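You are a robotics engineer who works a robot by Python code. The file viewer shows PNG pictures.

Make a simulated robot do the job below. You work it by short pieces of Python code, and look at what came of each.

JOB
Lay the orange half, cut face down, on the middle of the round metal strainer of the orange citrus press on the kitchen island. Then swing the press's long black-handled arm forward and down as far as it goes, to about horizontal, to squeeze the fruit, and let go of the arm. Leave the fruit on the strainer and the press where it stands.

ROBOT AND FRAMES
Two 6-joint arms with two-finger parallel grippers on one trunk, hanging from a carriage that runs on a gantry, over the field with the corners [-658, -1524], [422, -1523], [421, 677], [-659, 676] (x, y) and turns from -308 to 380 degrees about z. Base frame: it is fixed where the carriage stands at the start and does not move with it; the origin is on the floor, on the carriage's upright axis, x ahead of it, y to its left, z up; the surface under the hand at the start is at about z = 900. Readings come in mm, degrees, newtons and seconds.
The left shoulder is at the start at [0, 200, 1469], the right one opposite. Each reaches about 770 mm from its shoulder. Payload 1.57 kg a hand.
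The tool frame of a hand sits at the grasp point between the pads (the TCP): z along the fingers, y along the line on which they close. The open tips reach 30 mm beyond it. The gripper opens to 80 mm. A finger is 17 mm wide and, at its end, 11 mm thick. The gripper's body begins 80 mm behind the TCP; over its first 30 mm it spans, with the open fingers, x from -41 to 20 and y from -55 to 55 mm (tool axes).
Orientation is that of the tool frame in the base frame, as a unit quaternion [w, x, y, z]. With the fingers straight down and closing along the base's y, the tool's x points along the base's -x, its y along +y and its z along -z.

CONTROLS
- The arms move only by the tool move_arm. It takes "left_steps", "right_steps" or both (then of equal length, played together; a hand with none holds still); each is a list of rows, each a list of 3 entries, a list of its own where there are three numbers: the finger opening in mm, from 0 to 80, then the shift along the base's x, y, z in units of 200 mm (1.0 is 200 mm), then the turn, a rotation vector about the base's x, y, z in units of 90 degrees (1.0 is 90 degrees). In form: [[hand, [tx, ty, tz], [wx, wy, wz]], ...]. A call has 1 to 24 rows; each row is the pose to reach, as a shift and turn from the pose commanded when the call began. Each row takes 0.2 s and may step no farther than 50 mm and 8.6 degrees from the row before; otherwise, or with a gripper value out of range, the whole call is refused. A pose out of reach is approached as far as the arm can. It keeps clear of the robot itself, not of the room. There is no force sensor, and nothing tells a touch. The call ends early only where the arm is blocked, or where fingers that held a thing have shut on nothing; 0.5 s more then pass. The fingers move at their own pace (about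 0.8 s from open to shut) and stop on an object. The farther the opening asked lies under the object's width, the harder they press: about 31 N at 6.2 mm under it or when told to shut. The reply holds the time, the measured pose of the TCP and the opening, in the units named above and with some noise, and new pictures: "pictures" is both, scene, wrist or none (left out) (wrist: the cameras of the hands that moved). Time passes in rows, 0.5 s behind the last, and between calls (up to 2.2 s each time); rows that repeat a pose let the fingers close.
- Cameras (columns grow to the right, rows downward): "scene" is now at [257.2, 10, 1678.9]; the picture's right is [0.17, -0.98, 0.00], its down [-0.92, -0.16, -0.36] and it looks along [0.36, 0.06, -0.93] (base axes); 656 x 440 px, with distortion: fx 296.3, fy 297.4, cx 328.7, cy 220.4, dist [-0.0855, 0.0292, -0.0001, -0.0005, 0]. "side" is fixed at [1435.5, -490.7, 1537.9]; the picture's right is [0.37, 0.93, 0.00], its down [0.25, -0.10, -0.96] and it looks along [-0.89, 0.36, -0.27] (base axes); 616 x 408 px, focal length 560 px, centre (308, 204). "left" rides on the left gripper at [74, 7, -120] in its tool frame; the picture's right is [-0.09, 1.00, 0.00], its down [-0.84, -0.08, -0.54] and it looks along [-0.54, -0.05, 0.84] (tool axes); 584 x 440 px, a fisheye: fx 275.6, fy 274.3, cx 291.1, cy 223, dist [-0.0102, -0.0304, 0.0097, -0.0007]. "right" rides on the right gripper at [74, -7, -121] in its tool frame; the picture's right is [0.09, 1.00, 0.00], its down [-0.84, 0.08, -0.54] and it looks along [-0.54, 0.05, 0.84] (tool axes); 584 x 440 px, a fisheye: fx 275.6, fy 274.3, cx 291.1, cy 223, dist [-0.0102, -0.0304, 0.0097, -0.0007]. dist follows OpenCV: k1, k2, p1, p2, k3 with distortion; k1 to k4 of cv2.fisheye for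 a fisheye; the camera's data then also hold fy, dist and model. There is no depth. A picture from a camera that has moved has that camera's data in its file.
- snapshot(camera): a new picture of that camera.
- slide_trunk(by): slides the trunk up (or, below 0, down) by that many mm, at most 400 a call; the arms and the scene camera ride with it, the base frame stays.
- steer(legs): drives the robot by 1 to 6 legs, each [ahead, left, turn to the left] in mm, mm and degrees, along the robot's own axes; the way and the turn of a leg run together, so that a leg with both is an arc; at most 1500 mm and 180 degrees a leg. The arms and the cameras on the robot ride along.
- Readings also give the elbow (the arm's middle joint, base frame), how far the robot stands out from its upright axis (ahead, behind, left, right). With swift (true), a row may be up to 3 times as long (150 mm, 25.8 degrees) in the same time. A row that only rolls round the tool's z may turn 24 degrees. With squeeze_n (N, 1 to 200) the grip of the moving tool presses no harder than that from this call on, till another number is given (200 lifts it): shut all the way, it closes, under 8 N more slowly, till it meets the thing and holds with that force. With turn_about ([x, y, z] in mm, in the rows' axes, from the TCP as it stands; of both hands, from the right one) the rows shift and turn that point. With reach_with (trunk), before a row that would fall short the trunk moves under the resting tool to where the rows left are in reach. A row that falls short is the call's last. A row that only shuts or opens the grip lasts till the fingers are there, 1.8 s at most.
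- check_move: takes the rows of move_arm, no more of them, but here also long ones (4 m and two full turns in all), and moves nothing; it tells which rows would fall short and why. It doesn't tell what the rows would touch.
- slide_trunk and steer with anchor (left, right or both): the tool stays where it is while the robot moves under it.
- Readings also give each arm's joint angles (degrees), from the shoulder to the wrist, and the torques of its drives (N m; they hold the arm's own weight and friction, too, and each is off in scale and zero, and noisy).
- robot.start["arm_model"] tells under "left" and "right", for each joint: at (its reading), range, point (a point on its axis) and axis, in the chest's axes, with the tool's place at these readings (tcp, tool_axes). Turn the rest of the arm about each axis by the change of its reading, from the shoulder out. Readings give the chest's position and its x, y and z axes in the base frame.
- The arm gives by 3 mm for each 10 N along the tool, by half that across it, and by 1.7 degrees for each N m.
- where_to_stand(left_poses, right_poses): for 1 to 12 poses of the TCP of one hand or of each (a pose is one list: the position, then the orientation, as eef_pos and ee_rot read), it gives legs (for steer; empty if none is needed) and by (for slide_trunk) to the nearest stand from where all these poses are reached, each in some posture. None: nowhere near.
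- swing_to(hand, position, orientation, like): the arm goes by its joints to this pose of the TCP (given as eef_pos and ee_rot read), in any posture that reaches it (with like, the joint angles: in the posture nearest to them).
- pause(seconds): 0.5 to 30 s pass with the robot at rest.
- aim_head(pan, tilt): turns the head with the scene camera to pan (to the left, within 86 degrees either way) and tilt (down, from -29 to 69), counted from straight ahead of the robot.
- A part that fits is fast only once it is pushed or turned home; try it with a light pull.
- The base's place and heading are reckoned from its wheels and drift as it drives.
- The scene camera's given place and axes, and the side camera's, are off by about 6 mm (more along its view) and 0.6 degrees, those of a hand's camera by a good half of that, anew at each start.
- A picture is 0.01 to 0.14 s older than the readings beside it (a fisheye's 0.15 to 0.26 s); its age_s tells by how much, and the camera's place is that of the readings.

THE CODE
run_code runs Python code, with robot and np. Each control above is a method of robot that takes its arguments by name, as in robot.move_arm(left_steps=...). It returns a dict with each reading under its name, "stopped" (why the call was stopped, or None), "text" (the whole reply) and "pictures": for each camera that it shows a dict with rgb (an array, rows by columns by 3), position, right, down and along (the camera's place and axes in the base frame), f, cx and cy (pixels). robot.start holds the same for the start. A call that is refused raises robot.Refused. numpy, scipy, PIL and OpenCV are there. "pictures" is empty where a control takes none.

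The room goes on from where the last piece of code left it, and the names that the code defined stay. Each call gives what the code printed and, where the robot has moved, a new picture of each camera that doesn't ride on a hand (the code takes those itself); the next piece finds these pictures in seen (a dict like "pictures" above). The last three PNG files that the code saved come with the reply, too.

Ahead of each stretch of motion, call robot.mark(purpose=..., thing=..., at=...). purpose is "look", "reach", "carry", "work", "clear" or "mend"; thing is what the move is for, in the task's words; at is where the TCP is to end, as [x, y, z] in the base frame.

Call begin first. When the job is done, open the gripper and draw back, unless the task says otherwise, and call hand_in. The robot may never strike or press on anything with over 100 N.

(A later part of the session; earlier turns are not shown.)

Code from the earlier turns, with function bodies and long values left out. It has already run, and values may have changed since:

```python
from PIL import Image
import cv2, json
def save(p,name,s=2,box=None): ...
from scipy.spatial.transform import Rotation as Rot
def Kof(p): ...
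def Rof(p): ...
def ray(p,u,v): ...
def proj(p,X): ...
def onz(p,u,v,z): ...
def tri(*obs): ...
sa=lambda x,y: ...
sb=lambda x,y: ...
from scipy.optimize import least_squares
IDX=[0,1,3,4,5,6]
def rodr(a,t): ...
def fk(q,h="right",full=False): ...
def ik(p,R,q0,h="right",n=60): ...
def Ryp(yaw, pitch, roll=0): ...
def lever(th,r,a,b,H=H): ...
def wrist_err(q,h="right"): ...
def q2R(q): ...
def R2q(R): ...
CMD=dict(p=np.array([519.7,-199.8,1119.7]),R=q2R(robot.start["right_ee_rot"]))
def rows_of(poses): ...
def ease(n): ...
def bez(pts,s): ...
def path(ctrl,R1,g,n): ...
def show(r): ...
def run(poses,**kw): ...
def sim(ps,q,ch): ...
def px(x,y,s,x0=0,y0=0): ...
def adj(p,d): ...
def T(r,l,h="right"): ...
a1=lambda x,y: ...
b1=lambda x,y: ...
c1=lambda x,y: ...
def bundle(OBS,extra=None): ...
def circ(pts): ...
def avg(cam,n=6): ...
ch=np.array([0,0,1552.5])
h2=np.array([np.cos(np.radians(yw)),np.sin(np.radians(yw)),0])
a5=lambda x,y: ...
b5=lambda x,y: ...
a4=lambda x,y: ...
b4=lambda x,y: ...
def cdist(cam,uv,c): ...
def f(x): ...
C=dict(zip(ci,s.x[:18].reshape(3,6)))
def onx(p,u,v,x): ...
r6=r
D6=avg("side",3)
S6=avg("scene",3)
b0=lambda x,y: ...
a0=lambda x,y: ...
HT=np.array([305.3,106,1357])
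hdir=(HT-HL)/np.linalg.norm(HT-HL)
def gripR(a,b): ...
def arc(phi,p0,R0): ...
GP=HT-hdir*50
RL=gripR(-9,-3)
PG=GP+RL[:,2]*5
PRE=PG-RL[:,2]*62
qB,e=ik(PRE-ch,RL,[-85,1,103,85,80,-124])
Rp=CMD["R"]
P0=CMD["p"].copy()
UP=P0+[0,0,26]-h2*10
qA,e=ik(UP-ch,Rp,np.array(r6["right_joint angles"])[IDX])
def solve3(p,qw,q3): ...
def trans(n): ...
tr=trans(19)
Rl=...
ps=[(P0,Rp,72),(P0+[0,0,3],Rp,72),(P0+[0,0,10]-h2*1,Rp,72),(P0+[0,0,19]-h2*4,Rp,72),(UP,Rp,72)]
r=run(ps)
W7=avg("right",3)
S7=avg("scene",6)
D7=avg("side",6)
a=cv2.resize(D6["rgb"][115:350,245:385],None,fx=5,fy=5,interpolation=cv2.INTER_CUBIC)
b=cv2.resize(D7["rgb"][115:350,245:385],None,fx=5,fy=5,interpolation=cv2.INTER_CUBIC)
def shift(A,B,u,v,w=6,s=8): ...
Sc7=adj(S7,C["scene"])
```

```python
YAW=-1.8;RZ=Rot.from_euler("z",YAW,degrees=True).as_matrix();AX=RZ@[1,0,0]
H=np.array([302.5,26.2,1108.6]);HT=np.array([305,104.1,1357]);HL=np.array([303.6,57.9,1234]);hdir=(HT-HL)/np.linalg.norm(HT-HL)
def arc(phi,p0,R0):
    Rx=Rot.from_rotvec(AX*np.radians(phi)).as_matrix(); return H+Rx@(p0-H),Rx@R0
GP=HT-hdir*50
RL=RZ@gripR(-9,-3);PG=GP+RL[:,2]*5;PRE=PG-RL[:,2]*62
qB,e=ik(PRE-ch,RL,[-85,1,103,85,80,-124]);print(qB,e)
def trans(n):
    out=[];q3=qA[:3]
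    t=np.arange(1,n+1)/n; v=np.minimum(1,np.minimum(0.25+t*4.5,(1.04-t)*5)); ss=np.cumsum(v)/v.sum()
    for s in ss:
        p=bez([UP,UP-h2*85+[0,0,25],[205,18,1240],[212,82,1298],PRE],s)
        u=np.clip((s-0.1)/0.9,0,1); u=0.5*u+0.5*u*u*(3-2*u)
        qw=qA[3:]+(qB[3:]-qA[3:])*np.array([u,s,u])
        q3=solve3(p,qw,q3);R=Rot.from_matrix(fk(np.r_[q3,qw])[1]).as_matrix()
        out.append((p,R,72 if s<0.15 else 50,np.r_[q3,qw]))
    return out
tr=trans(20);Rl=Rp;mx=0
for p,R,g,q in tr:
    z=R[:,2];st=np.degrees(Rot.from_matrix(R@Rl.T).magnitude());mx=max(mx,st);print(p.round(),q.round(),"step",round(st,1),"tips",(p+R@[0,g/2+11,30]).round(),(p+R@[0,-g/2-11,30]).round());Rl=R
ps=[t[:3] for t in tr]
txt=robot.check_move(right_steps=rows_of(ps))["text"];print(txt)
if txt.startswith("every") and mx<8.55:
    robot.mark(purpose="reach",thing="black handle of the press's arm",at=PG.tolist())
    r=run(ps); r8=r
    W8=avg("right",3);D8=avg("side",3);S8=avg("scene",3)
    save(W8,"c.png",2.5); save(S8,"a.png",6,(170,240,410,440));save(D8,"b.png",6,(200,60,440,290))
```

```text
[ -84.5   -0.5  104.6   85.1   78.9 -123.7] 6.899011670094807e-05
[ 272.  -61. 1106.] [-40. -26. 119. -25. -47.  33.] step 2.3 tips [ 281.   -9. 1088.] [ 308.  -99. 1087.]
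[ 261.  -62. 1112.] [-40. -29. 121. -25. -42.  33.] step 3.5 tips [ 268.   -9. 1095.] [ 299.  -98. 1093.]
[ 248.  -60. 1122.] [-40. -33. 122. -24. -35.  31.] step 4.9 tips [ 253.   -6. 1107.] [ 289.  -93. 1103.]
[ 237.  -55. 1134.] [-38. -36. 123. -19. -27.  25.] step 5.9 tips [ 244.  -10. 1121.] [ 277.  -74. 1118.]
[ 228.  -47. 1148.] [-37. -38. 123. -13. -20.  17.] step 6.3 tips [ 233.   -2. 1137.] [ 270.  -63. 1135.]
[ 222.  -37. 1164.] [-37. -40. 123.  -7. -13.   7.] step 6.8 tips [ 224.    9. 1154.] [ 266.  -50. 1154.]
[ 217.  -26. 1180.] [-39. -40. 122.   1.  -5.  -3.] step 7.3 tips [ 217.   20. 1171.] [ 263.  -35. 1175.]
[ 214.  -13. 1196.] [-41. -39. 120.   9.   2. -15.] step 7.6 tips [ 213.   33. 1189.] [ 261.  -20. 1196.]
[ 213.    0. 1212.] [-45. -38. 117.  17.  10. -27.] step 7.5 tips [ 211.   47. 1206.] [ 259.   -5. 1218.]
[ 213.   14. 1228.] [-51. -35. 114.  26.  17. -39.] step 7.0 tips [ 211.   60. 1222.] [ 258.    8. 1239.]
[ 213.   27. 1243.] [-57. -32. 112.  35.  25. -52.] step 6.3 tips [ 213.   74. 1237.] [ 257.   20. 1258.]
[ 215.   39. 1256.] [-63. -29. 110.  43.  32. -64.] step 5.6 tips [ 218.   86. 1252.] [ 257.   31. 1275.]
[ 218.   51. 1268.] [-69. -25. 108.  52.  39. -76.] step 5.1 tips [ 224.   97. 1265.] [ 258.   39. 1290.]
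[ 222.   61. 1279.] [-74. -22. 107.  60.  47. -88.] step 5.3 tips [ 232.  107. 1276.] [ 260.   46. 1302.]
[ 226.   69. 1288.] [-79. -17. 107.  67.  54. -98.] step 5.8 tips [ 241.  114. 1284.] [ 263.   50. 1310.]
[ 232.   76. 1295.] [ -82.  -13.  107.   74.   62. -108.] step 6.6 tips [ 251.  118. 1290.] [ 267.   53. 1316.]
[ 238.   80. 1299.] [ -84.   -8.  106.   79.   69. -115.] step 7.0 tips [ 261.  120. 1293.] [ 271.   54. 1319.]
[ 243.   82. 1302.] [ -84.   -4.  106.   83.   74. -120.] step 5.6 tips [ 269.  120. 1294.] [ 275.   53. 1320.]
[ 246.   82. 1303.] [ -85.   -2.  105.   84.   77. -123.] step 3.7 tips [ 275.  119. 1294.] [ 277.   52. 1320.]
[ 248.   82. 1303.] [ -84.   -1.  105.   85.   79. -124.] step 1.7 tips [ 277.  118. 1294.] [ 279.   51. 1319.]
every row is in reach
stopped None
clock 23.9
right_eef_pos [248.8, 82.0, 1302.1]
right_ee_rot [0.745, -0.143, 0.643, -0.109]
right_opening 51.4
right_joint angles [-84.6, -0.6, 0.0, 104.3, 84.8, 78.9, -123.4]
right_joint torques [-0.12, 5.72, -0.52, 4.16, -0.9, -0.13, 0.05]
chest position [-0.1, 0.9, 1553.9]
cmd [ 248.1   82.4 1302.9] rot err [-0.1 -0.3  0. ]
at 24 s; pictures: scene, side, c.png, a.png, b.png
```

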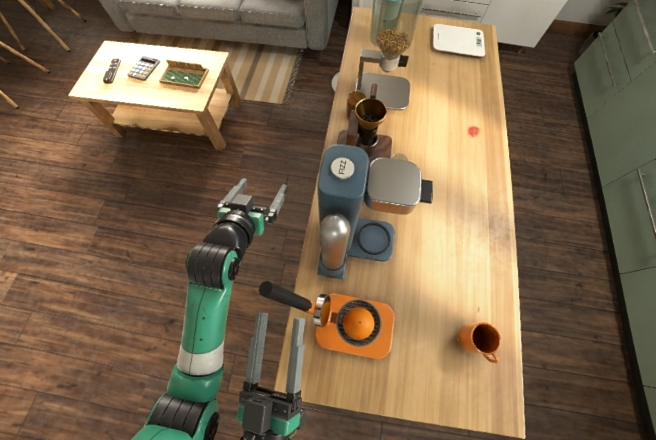

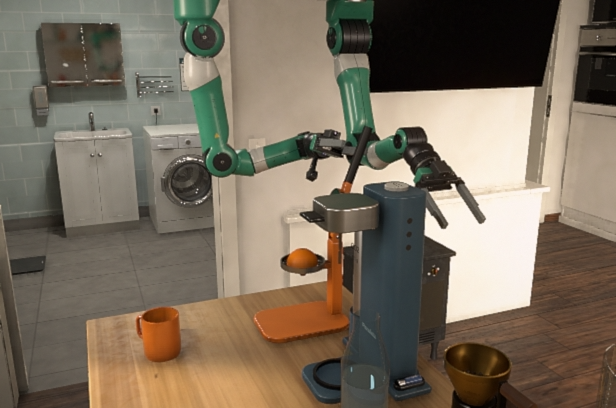

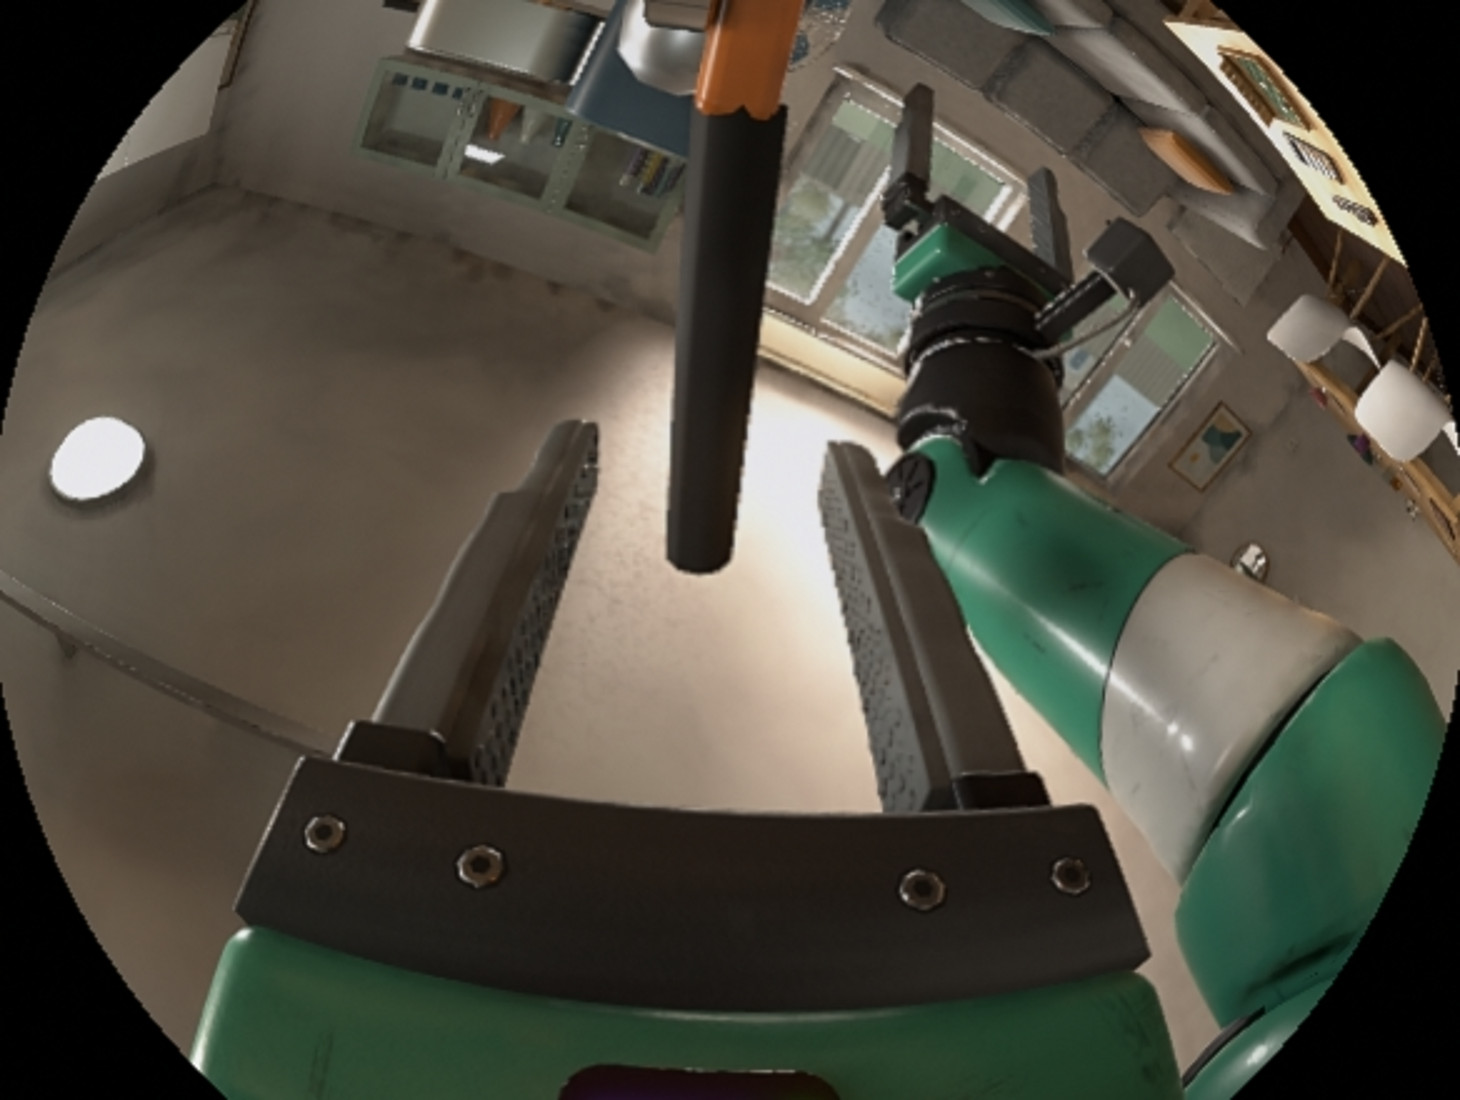

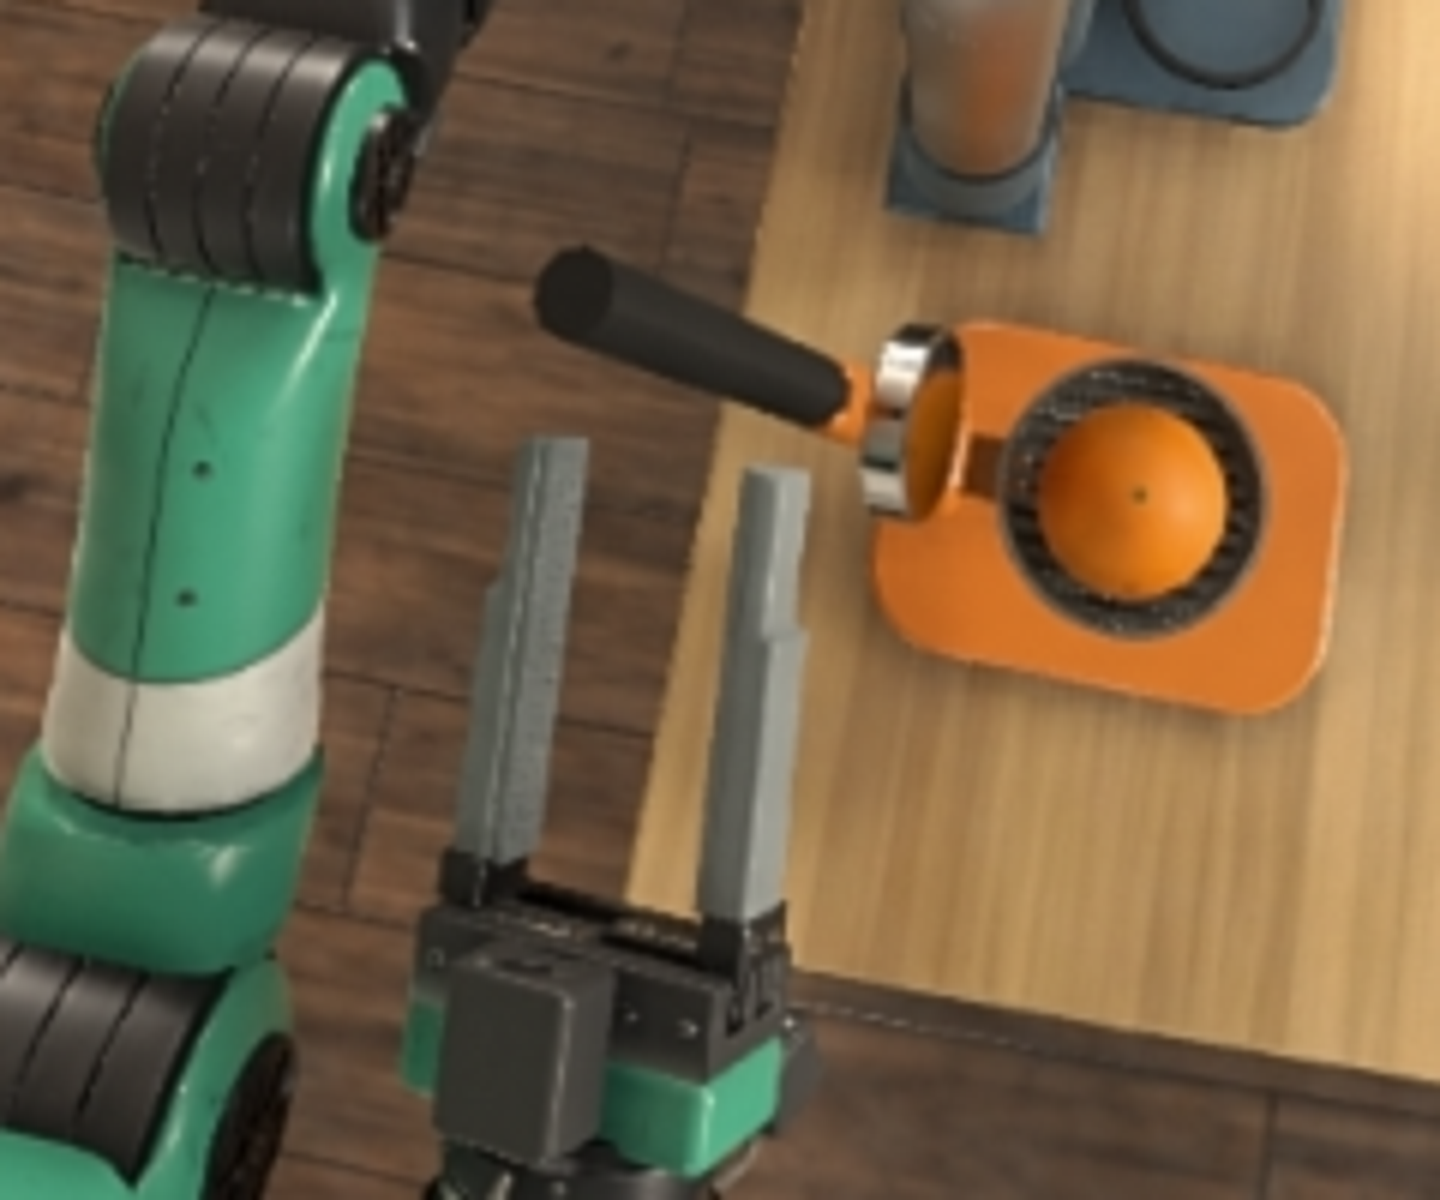

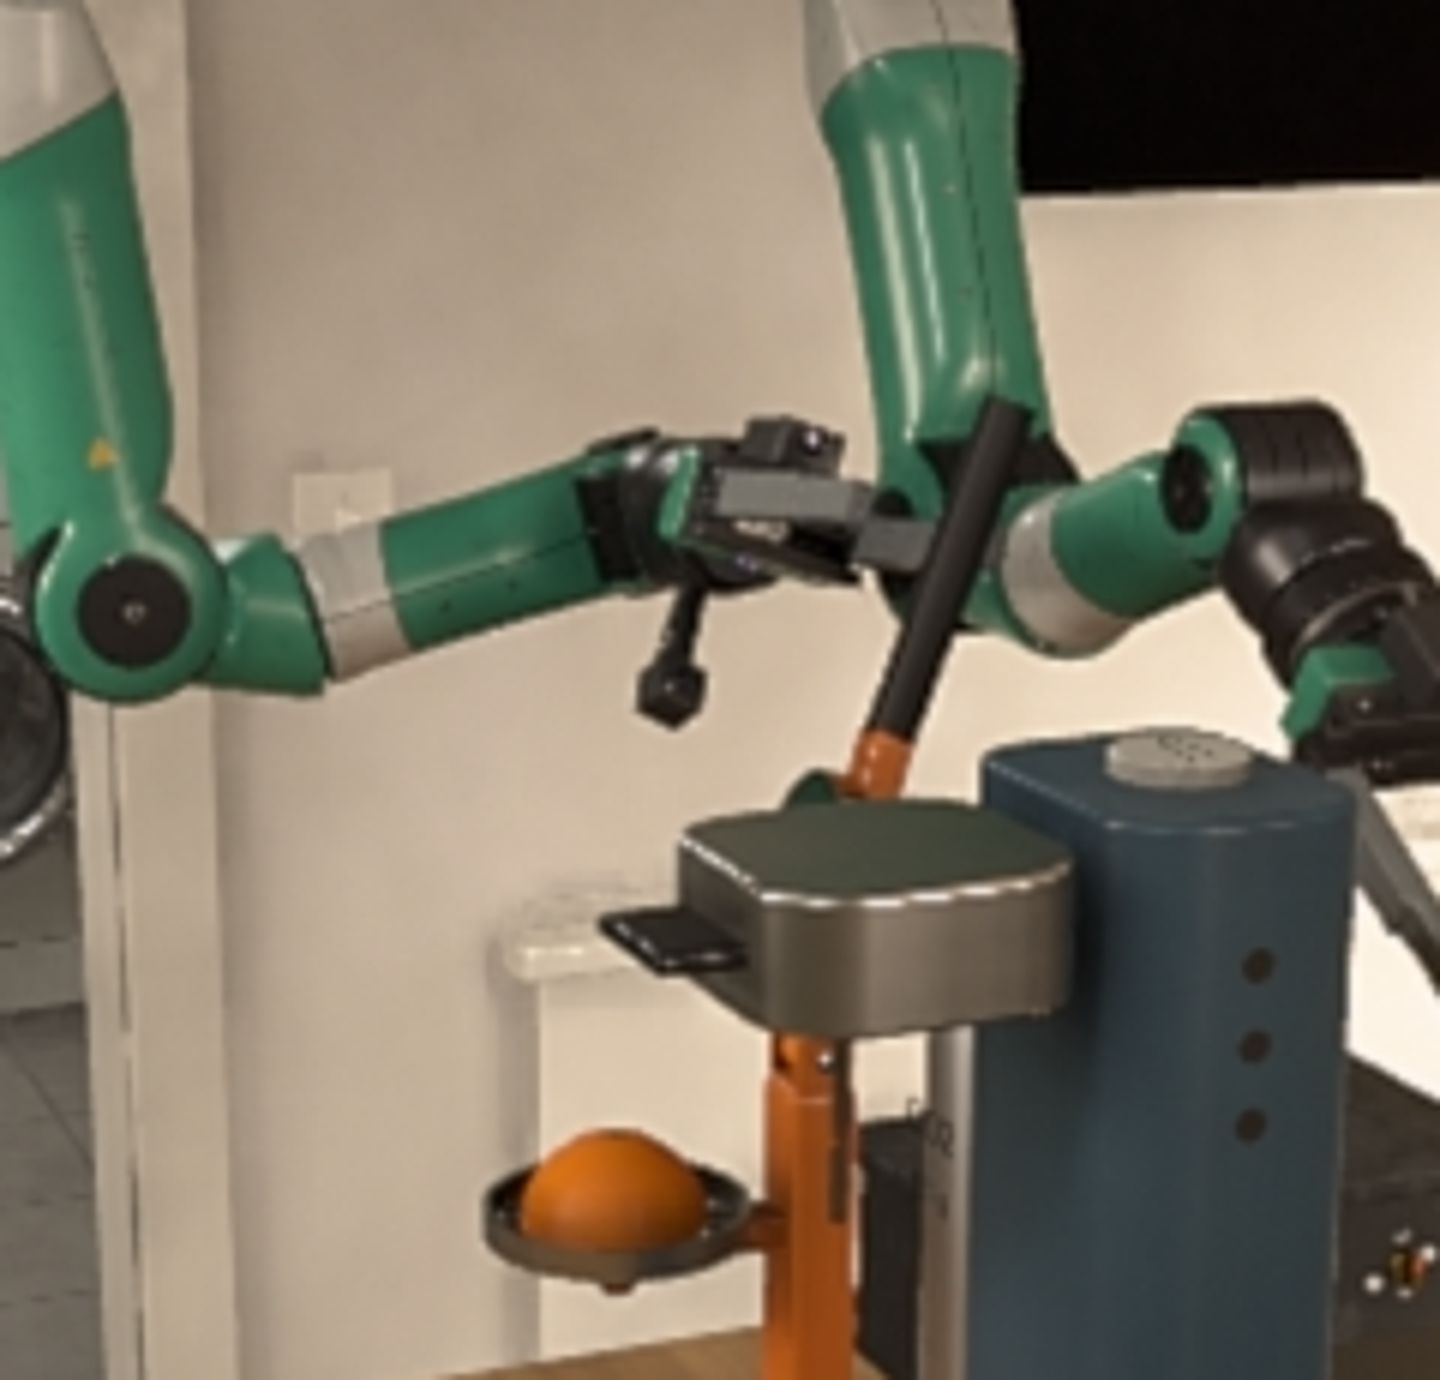

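```python
Wc8=adj(W8,C["w"]);Dc8=adj(D8,C["side"]);Sc8=adj(S8,C["scene"])
print(proj(Wc8,[HT,GP,HL])*2.5+.75)
print("pin side",onx(Dc8,*px(826,1059,6,200,60),319.5), "pin wrist",onx(adj(W7,C["w"]),*c1(1017,592),285.5))
e=[onz(Sc8,*px(*p,6,170,240),910) for p in [(990,319),(1280,375),(950,659),(1230,713)]]
print(np.degrees(np.arctan2(*(e[0]-e[1])[:2])),np.degrees(np.arctan2(*(e[2]-e[3])[:2])))
app=path([PG],RL,50,6)
sw=[(*arc(ph,PG,RL),24) for ph in np.linspace(7,112,16)]
print(robot.check_move(right_steps=rows_of(app+sw))["text"])
_=sim(sw,np.array(r8["right_joint angles"])[IDX],ch)
```

```text
[[702.1 555.7]
 [714.9 419.7]
 [746.2 118.2]]
pin side [ 319.5   24.  1112.3] pin wrist [ 285.5   23.8 1110.1]
1.579823548537588 1.2126924576916613
every row is in reach
[ 309.   62. 1317.] [ -70.9   -0.9  107.8   88.5   66.4 -118.6] 0.0 elbow [   9. -173. 1249.] wrist [  86.   49. 1285.]
[ 308.   36. 1320.] [ -69.4   -4.7  112.    88.2   65.7 -111.8] 0.0 elbow [   3. -192. 1248.] wrist [  86.   28. 1286.]
[ 307.   10. 1319.] [ -67.6   -8.6  115.4   87.7   64.9 -104. ] 0.0 elbow [  -5. -211. 1248.] wrist [  85.    6. 1284.]
[ 306.  -15. 1316.] [-65.5 -12.5 117.8  86.9  64.  -95. ] 0.0 elbow [ -14. -229. 1250.] wrist [  84.  -15. 1279.]
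[ 305.  -40. 1309.] [-63.  -16.2 119.1  85.9  62.9 -85.1] 0.0 elbow [ -24. -246. 1252.] wrist [  84.  -36. 1272.]
[ 305.  -64. 1300.] [-60.1 -19.7 119.4  84.4  61.5 -74.2] 0.0 elbow [ -35. -261. 1256.] wrist [  83.  -55. 1263.]
[ 304.  -87. 1287.] [-56.9 -22.8 118.5  82.5  59.9 -62.5] 0.0 elbow [ -47. -272. 1260.] wrist [  82.  -73. 1251.]
[ 303. -108. 1272.] [-53.3 -25.2 116.6  80.2  58.1 -50.2] 0.0 elbow [ -59. -279. 1264.] wrist [  82.  -90. 1237.]
[ 303. -126. 1255.] [-49.5 -27.  113.7  77.4  56.3 -37.3] 0.0 elbow [ -70. -281. 1267.] wrist [  81. -104. 1221.]
[ 302. -143. 1235.] [-45.6 -27.9 109.9  74.   54.6 -24. ] 0.0 elbow [ -79. -280. 1269.] wrist [  81. -117. 1203.]
[ 302. -157. 1213.] [-41.8 -28.1 105.1  70.2  53.3 -10.6] 0.0 elbow [ -84. -275. 1270.] wrist [  81. -127. 1184.]
[ 301. -169. 1190.] [-38.6 -27.5  99.5  66.3  52.7   2.7] 0.0 elbow [ -86. -268. 1268.] wrist [  80. -135. 1164.]
[ 301. -177. 1166.] [-36.2 -26.2  93.1  62.7  53.   15.8] 0.0 elbow [ -84. -261. 1266.] wrist [  80. -141. 1143.]
[ 301. -183. 1141.] [-34.8 -24.2  85.9  59.7  54.4  28.2] 0.0 elbow [ -77. -253. 1263.] wrist [  80. -144. 1122.]
[ 301. -185. 1115.] [-34.7 -21.4  77.7  57.8  56.8  40.1] 0.0 elbow [ -65. -245. 1258.] wrist [  80. -144. 1100.]
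[ 301. -184. 1089.] [-35.8 -17.8  68.3  56.9  60.1  51.6] 0.0 elbow [ -49. -235. 1254.] wrist [  80. -142. 1078.]
at 24 s; pictures: scene, side
```

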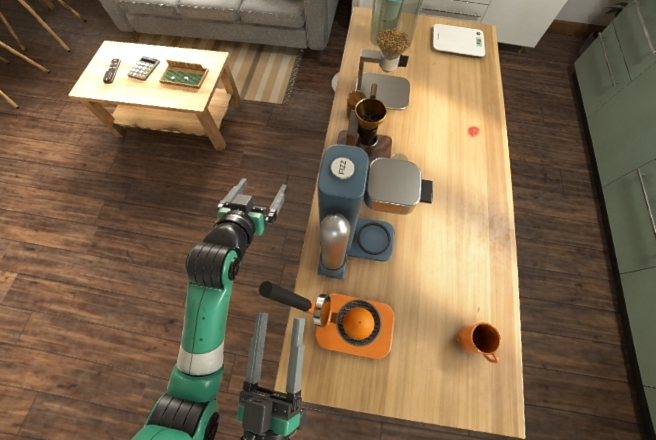

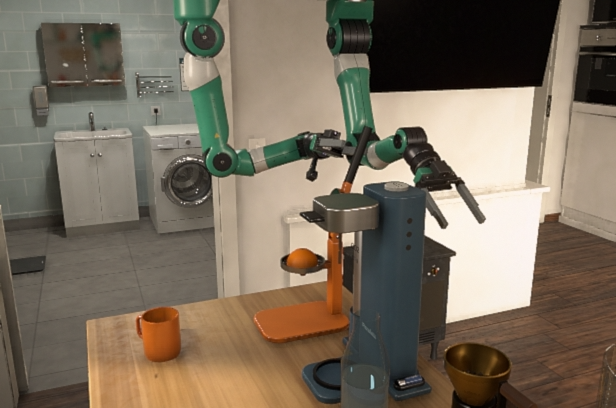

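```python
H=np.array([302.5,24.7,1110.3]);YAW=-1.6;AX=Rot.from_euler("z",YAW,degrees=True).as_matrix()@[1,0,0]
PG=PG-RL[:,1]*1.2
robot.mark(purpose="reach",thing="black handle of the press's arm",at=PG.tolist())
app=path([PG],RL,50,6)
app[-1]=(PG,RL,22);app[-2]=(app[-2][0],RL,36)
r=run(app+[(PG,RL,22)],squeeze_n=200); r9=r
W9=avg("right",2);S9=avg("scene",3);D9=avg("side",3)
save(W9,"c.png",2); save(S9,"a.png",6,(200,240,410,400))
```

```text
stopped None
clock 25.9
right_eef_pos [308.8, 87.1, 1310.2]
right_ee_rot [0.745, -0.142, 0.643, -0.109]
right_opening 22.2
right_joint angles [-72.1, 2.7, 0.0, 102.4, 88.0, 66.8, -124.0]
right_joint torques [0.2, 6.67, -0.64, 4.82, -1.03, 0.08, 0.06]
chest position [-0.1, 1.0, 1553.9]
cmd [ 309.4   85.8 1311.3] rot err [-0.  -0.3 -0.1]
at 26 s; pictures: scene, side, c.png, a.png
```

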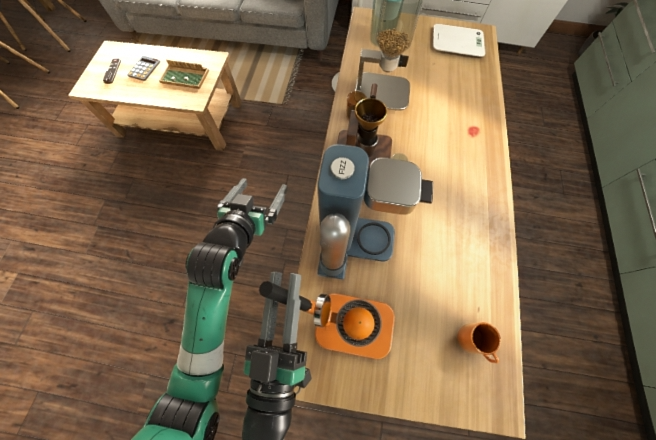

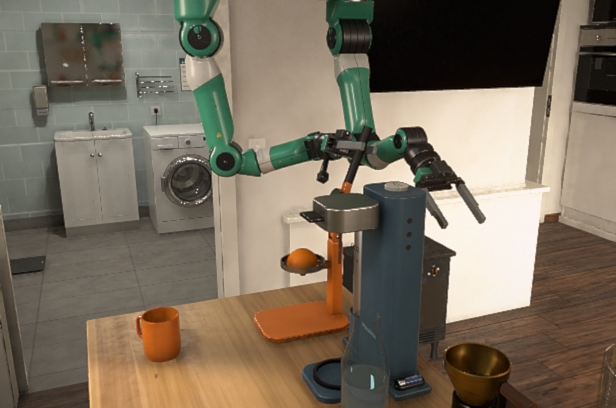

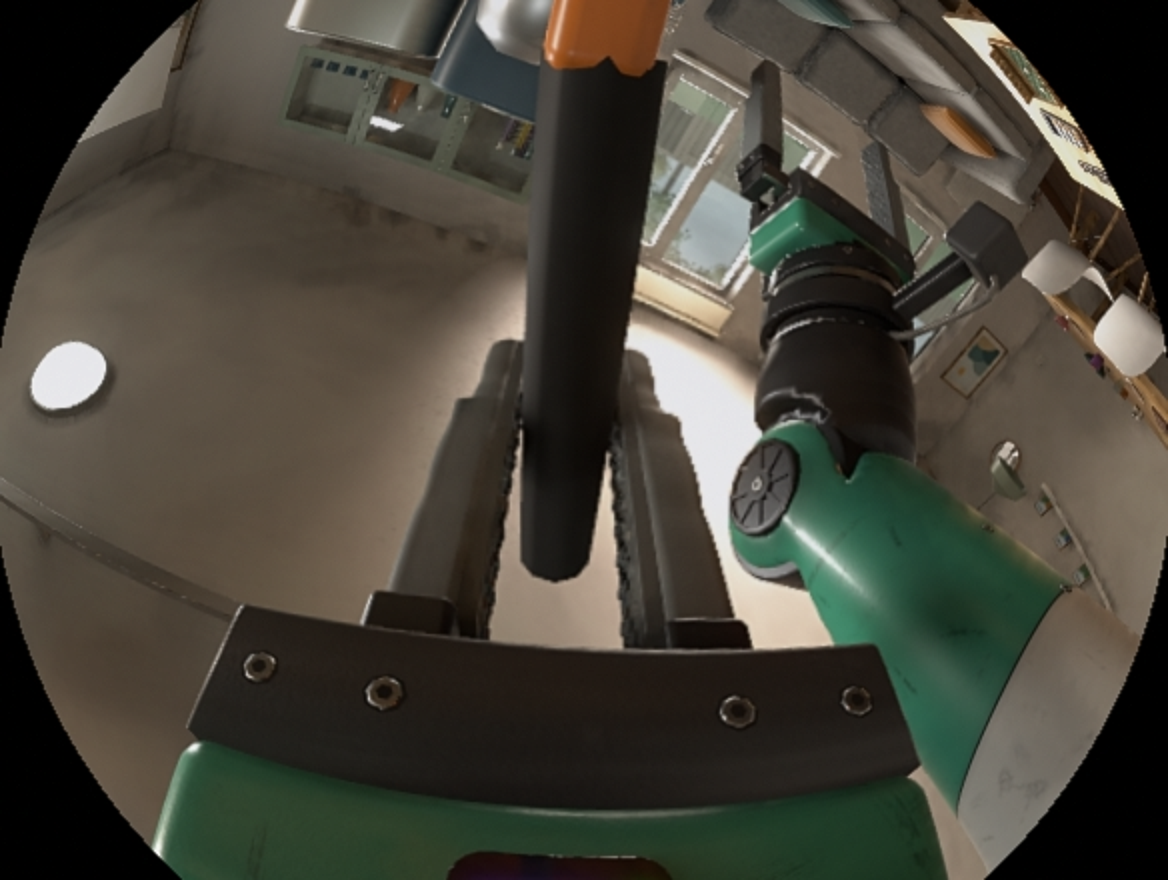

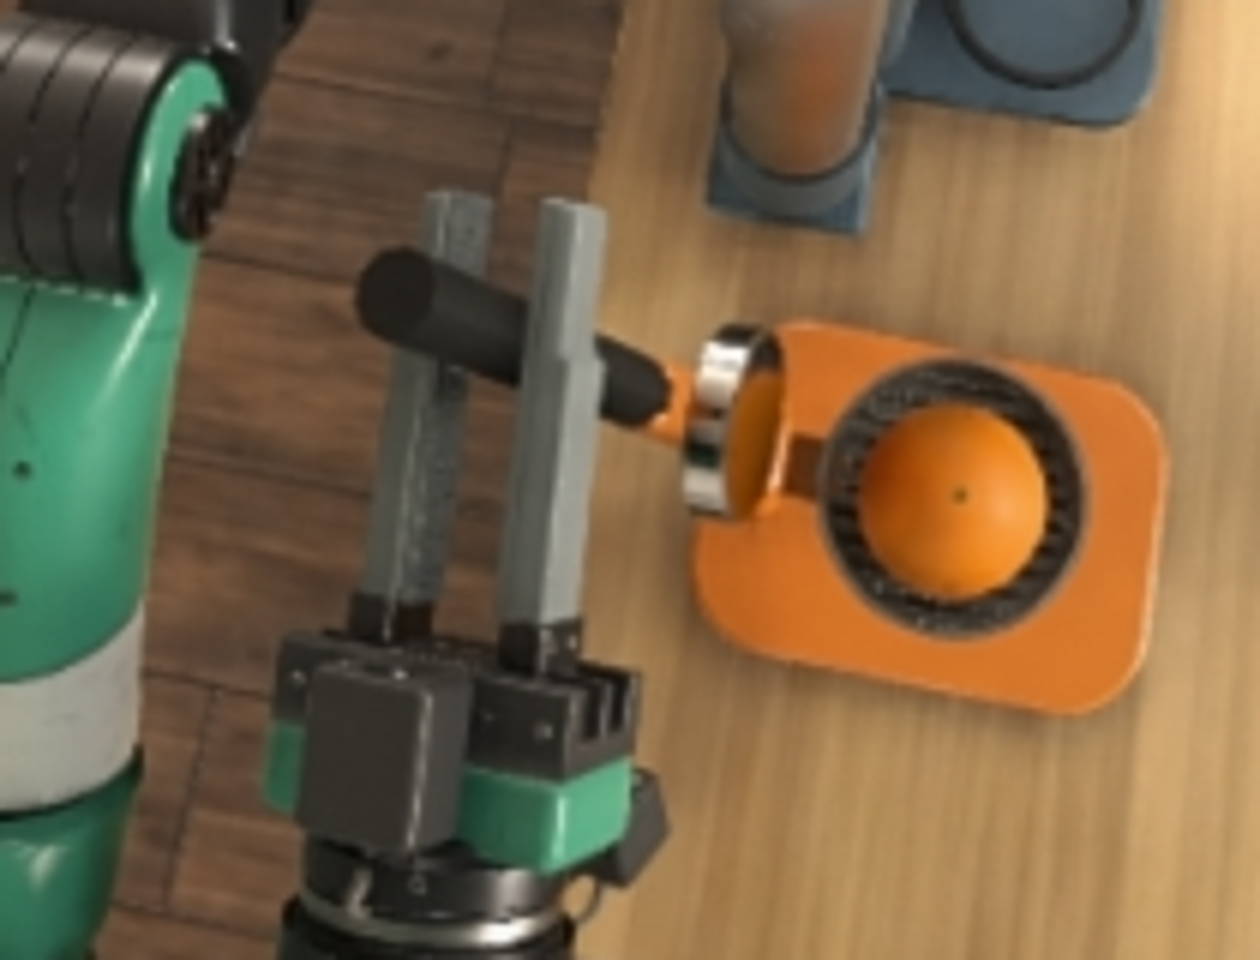

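```python
def prof(n,ra=.2,rb=.25):
    t=(np.arange(n)+.5)/n; v=np.minimum(1,np.minimum(t/ra,(1-t)/rb)); return np.cumsum(v)/v.sum()
phs=88*prof(19);print(np.diff(phs).max())
robot.mark(purpose="work",thing="press's black-handled arm",at=arc(105,PG,RL)[0].tolist())
r=run([(*arc(ph,PG,RL),22) for ph in phs]); r10=r
def look():
    W=avg("right",2);S_=avg("scene",3);D_=avg("side",3)
    save(W,"c.png",2); save(S_,"a.png",6,(280,260,490,420)); save(D_,"b.png",7,(190,185,380,350)); return W,S_,D_
W10,S10,D10=look()
for nm,u,v in [("baseL",258,316),("baseF",272,338),("colbot",332,310)]: print(nm,shift(D7,D10,u,v))
```

```text
5.971428571428582
stopped None
clock 30.2
right_eef_pos [301.7, -174.7, 1180.4]
right_ee_rot [0.647, 0.415, 0.524, 0.368]
right_opening 22.2
right_joint angles [-36.6, -27.0, 0.0, 96.7, 64.2, 51.8, 9.9]
right_joint torques [-0.53, -0.72, -0.53, 4.4, -0.31, 0.44, 0.0]
chest position [-0.1, 0.9, 1553.9]
cmd [ 302.2 -174.1 1178.5] rot err [-0.  -0.2  0.1]
baseL (array([0., 0.]), 0.997)
baseF (array([0., 0.]), 0.998)
colbot (array([-0.1,  0.4]), 0.97)
at 30 s; pictures: scene, side, c.png, a.png, b.png
```

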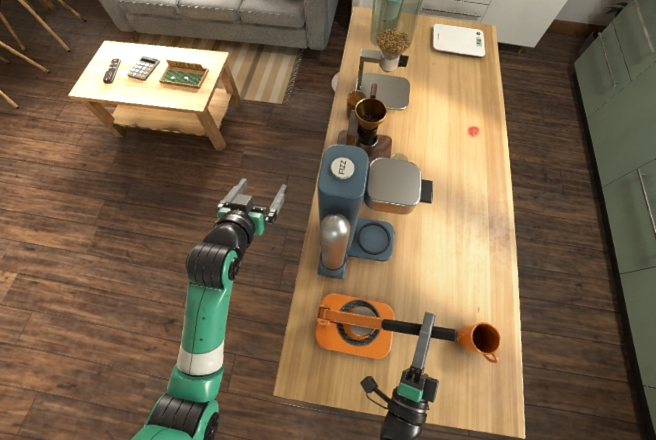

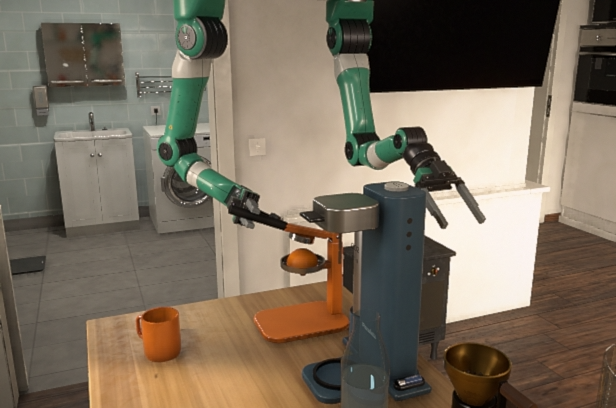

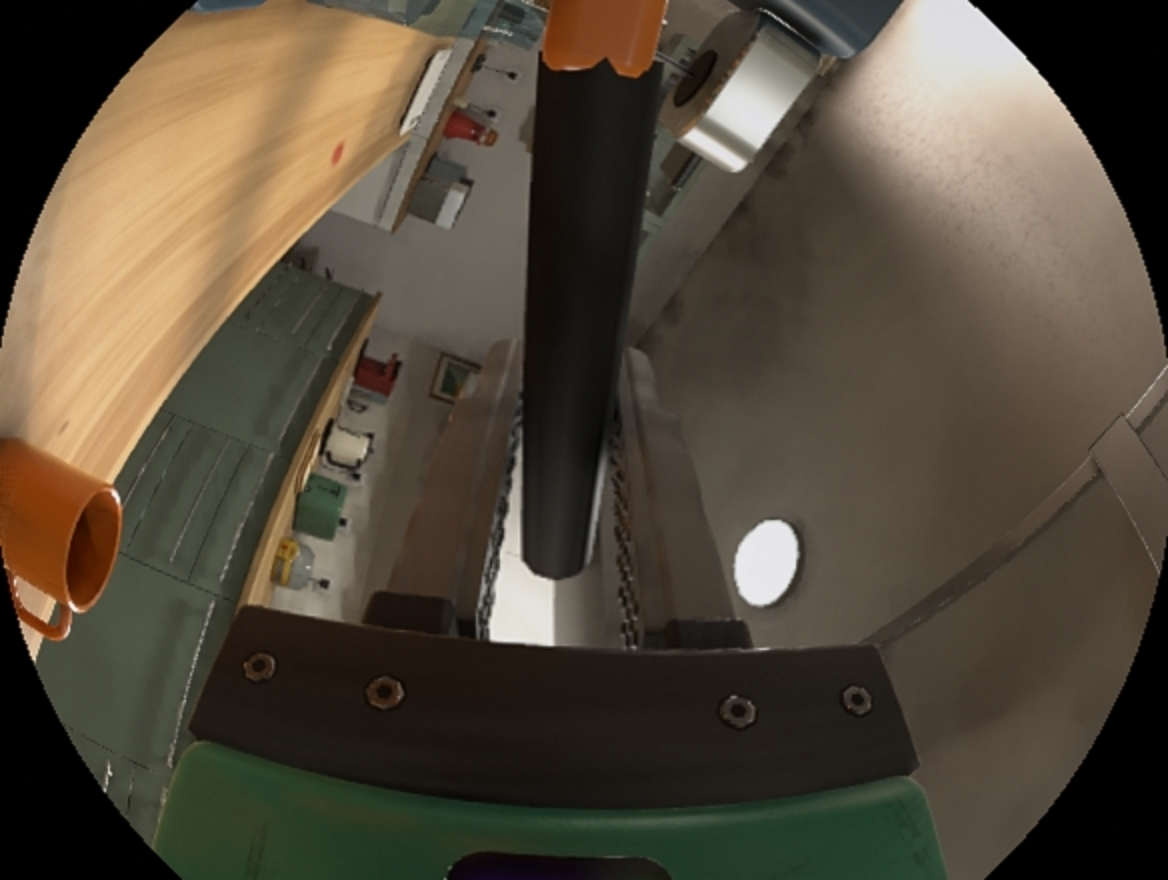

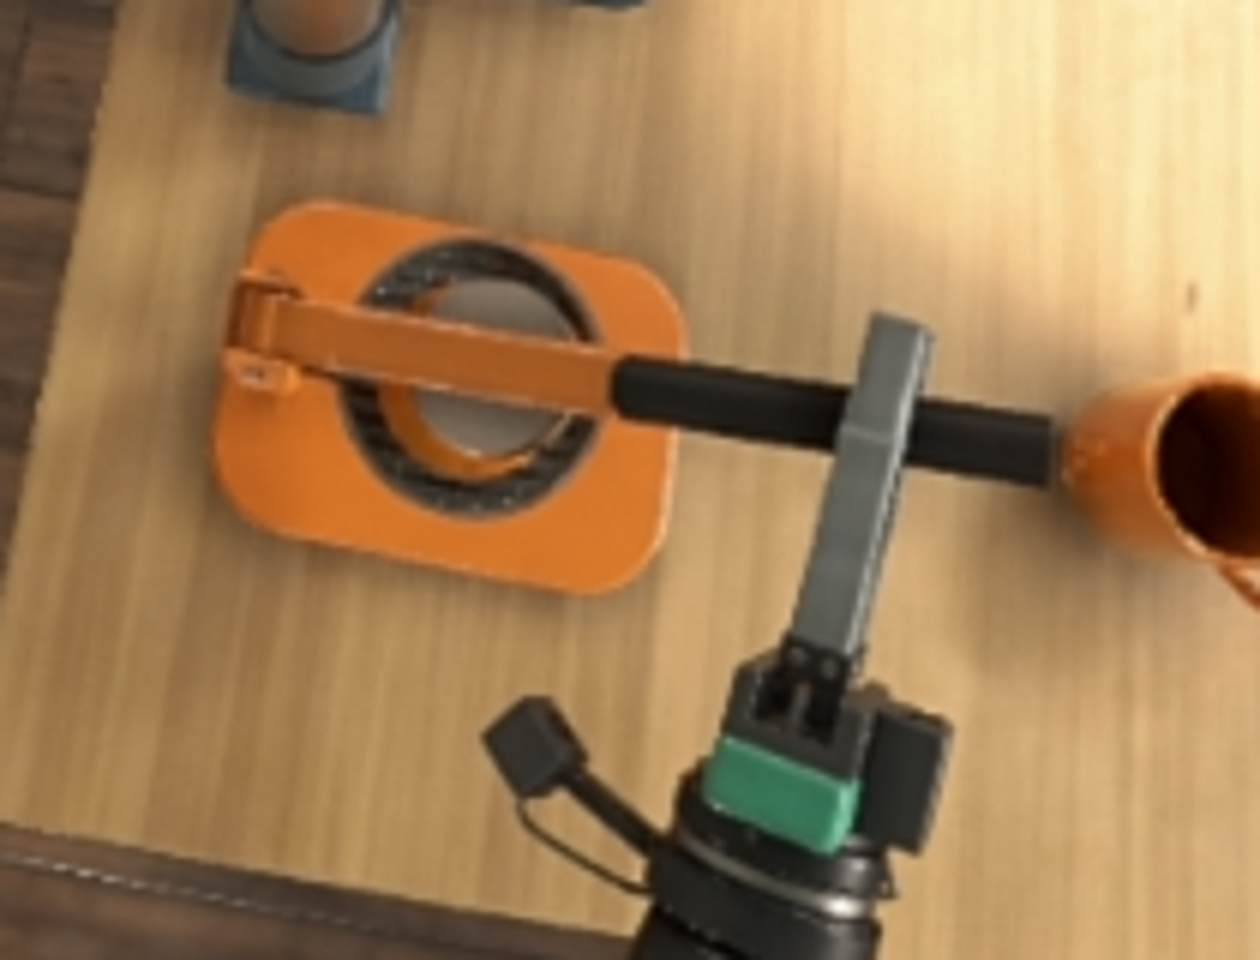

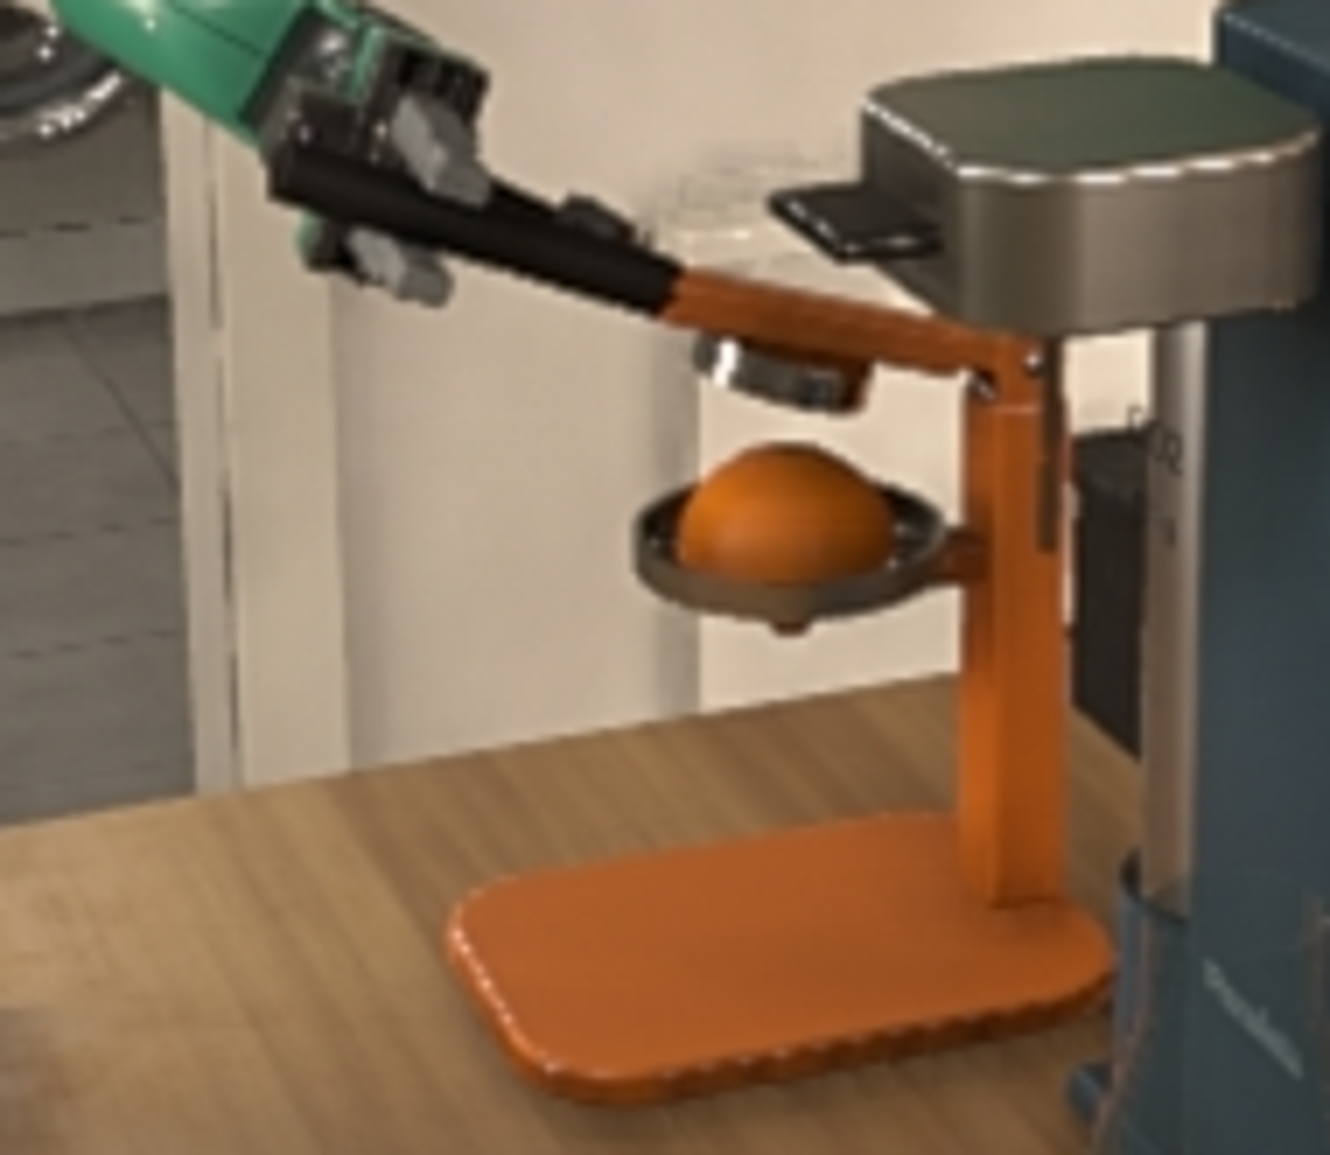

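```python
def phi_of(r):
    v=np.array(r["right_eef_pos"])-H; v0=PG-H; v-=AX*(v@AX); v0=v0-AX*(v0@AX)
    return np.degrees(np.arctan2(np.cross(v0,v)@AX,v0@v))
def jz(r):
    q=np.array(r["right_joint angles"])[IDX];pp,RR,pts,axs=fk(q,full=True);return np.cross(axs,pp-pts)[:,2]/1000
r=run([(*arc(ph,PG,RL),22) for ph in 88+19*prof(8,.2,.5)]); r11=r
print("phi",phi_of(r),"Nm per N up",jz(r).round(3).tolist())
W11,S11,D11=look()
for nm,u,v in [("baseL",258,316),("baseF",272,338),("colbot",332,310),("coltop",333,241)]: print(nm,shift(D10,D11,u,v))
```

```text
stopped None
clock 32.2
right_eef_pos [302.3, -186.1, 1116.2]
right_ee_rot [0.576, 0.511, 0.451, 0.452]
right_opening 24.6
right_joint angles [-34.5, -21.0, 0.0, 77.0, 57.3, 57.0, 42.4]
right_joint torques [-0.29, -2.51, -0.56, -2.31, 1.91, -2.34, 0.17]
chest position [-0.0, 0.6, 1553.7]
cmd [ 301.9 -185.4 1110.1] rot err [-0.3 -0.7 -0.1]
phi 105.34123602994023 Nm per N up [0.0, 0.257, 0.335, -0.132, 0.16, -0.0]
baseL (array([0., 0.]), 0.997)
baseF (array([0., 0.]), 0.998)
colbot (array([0., 0.]), 0.996)
coltop (array([-0.4,  4.1]), 0.731)
at 32 s; pictures: scene, side, c.png, a.png, b.png
```

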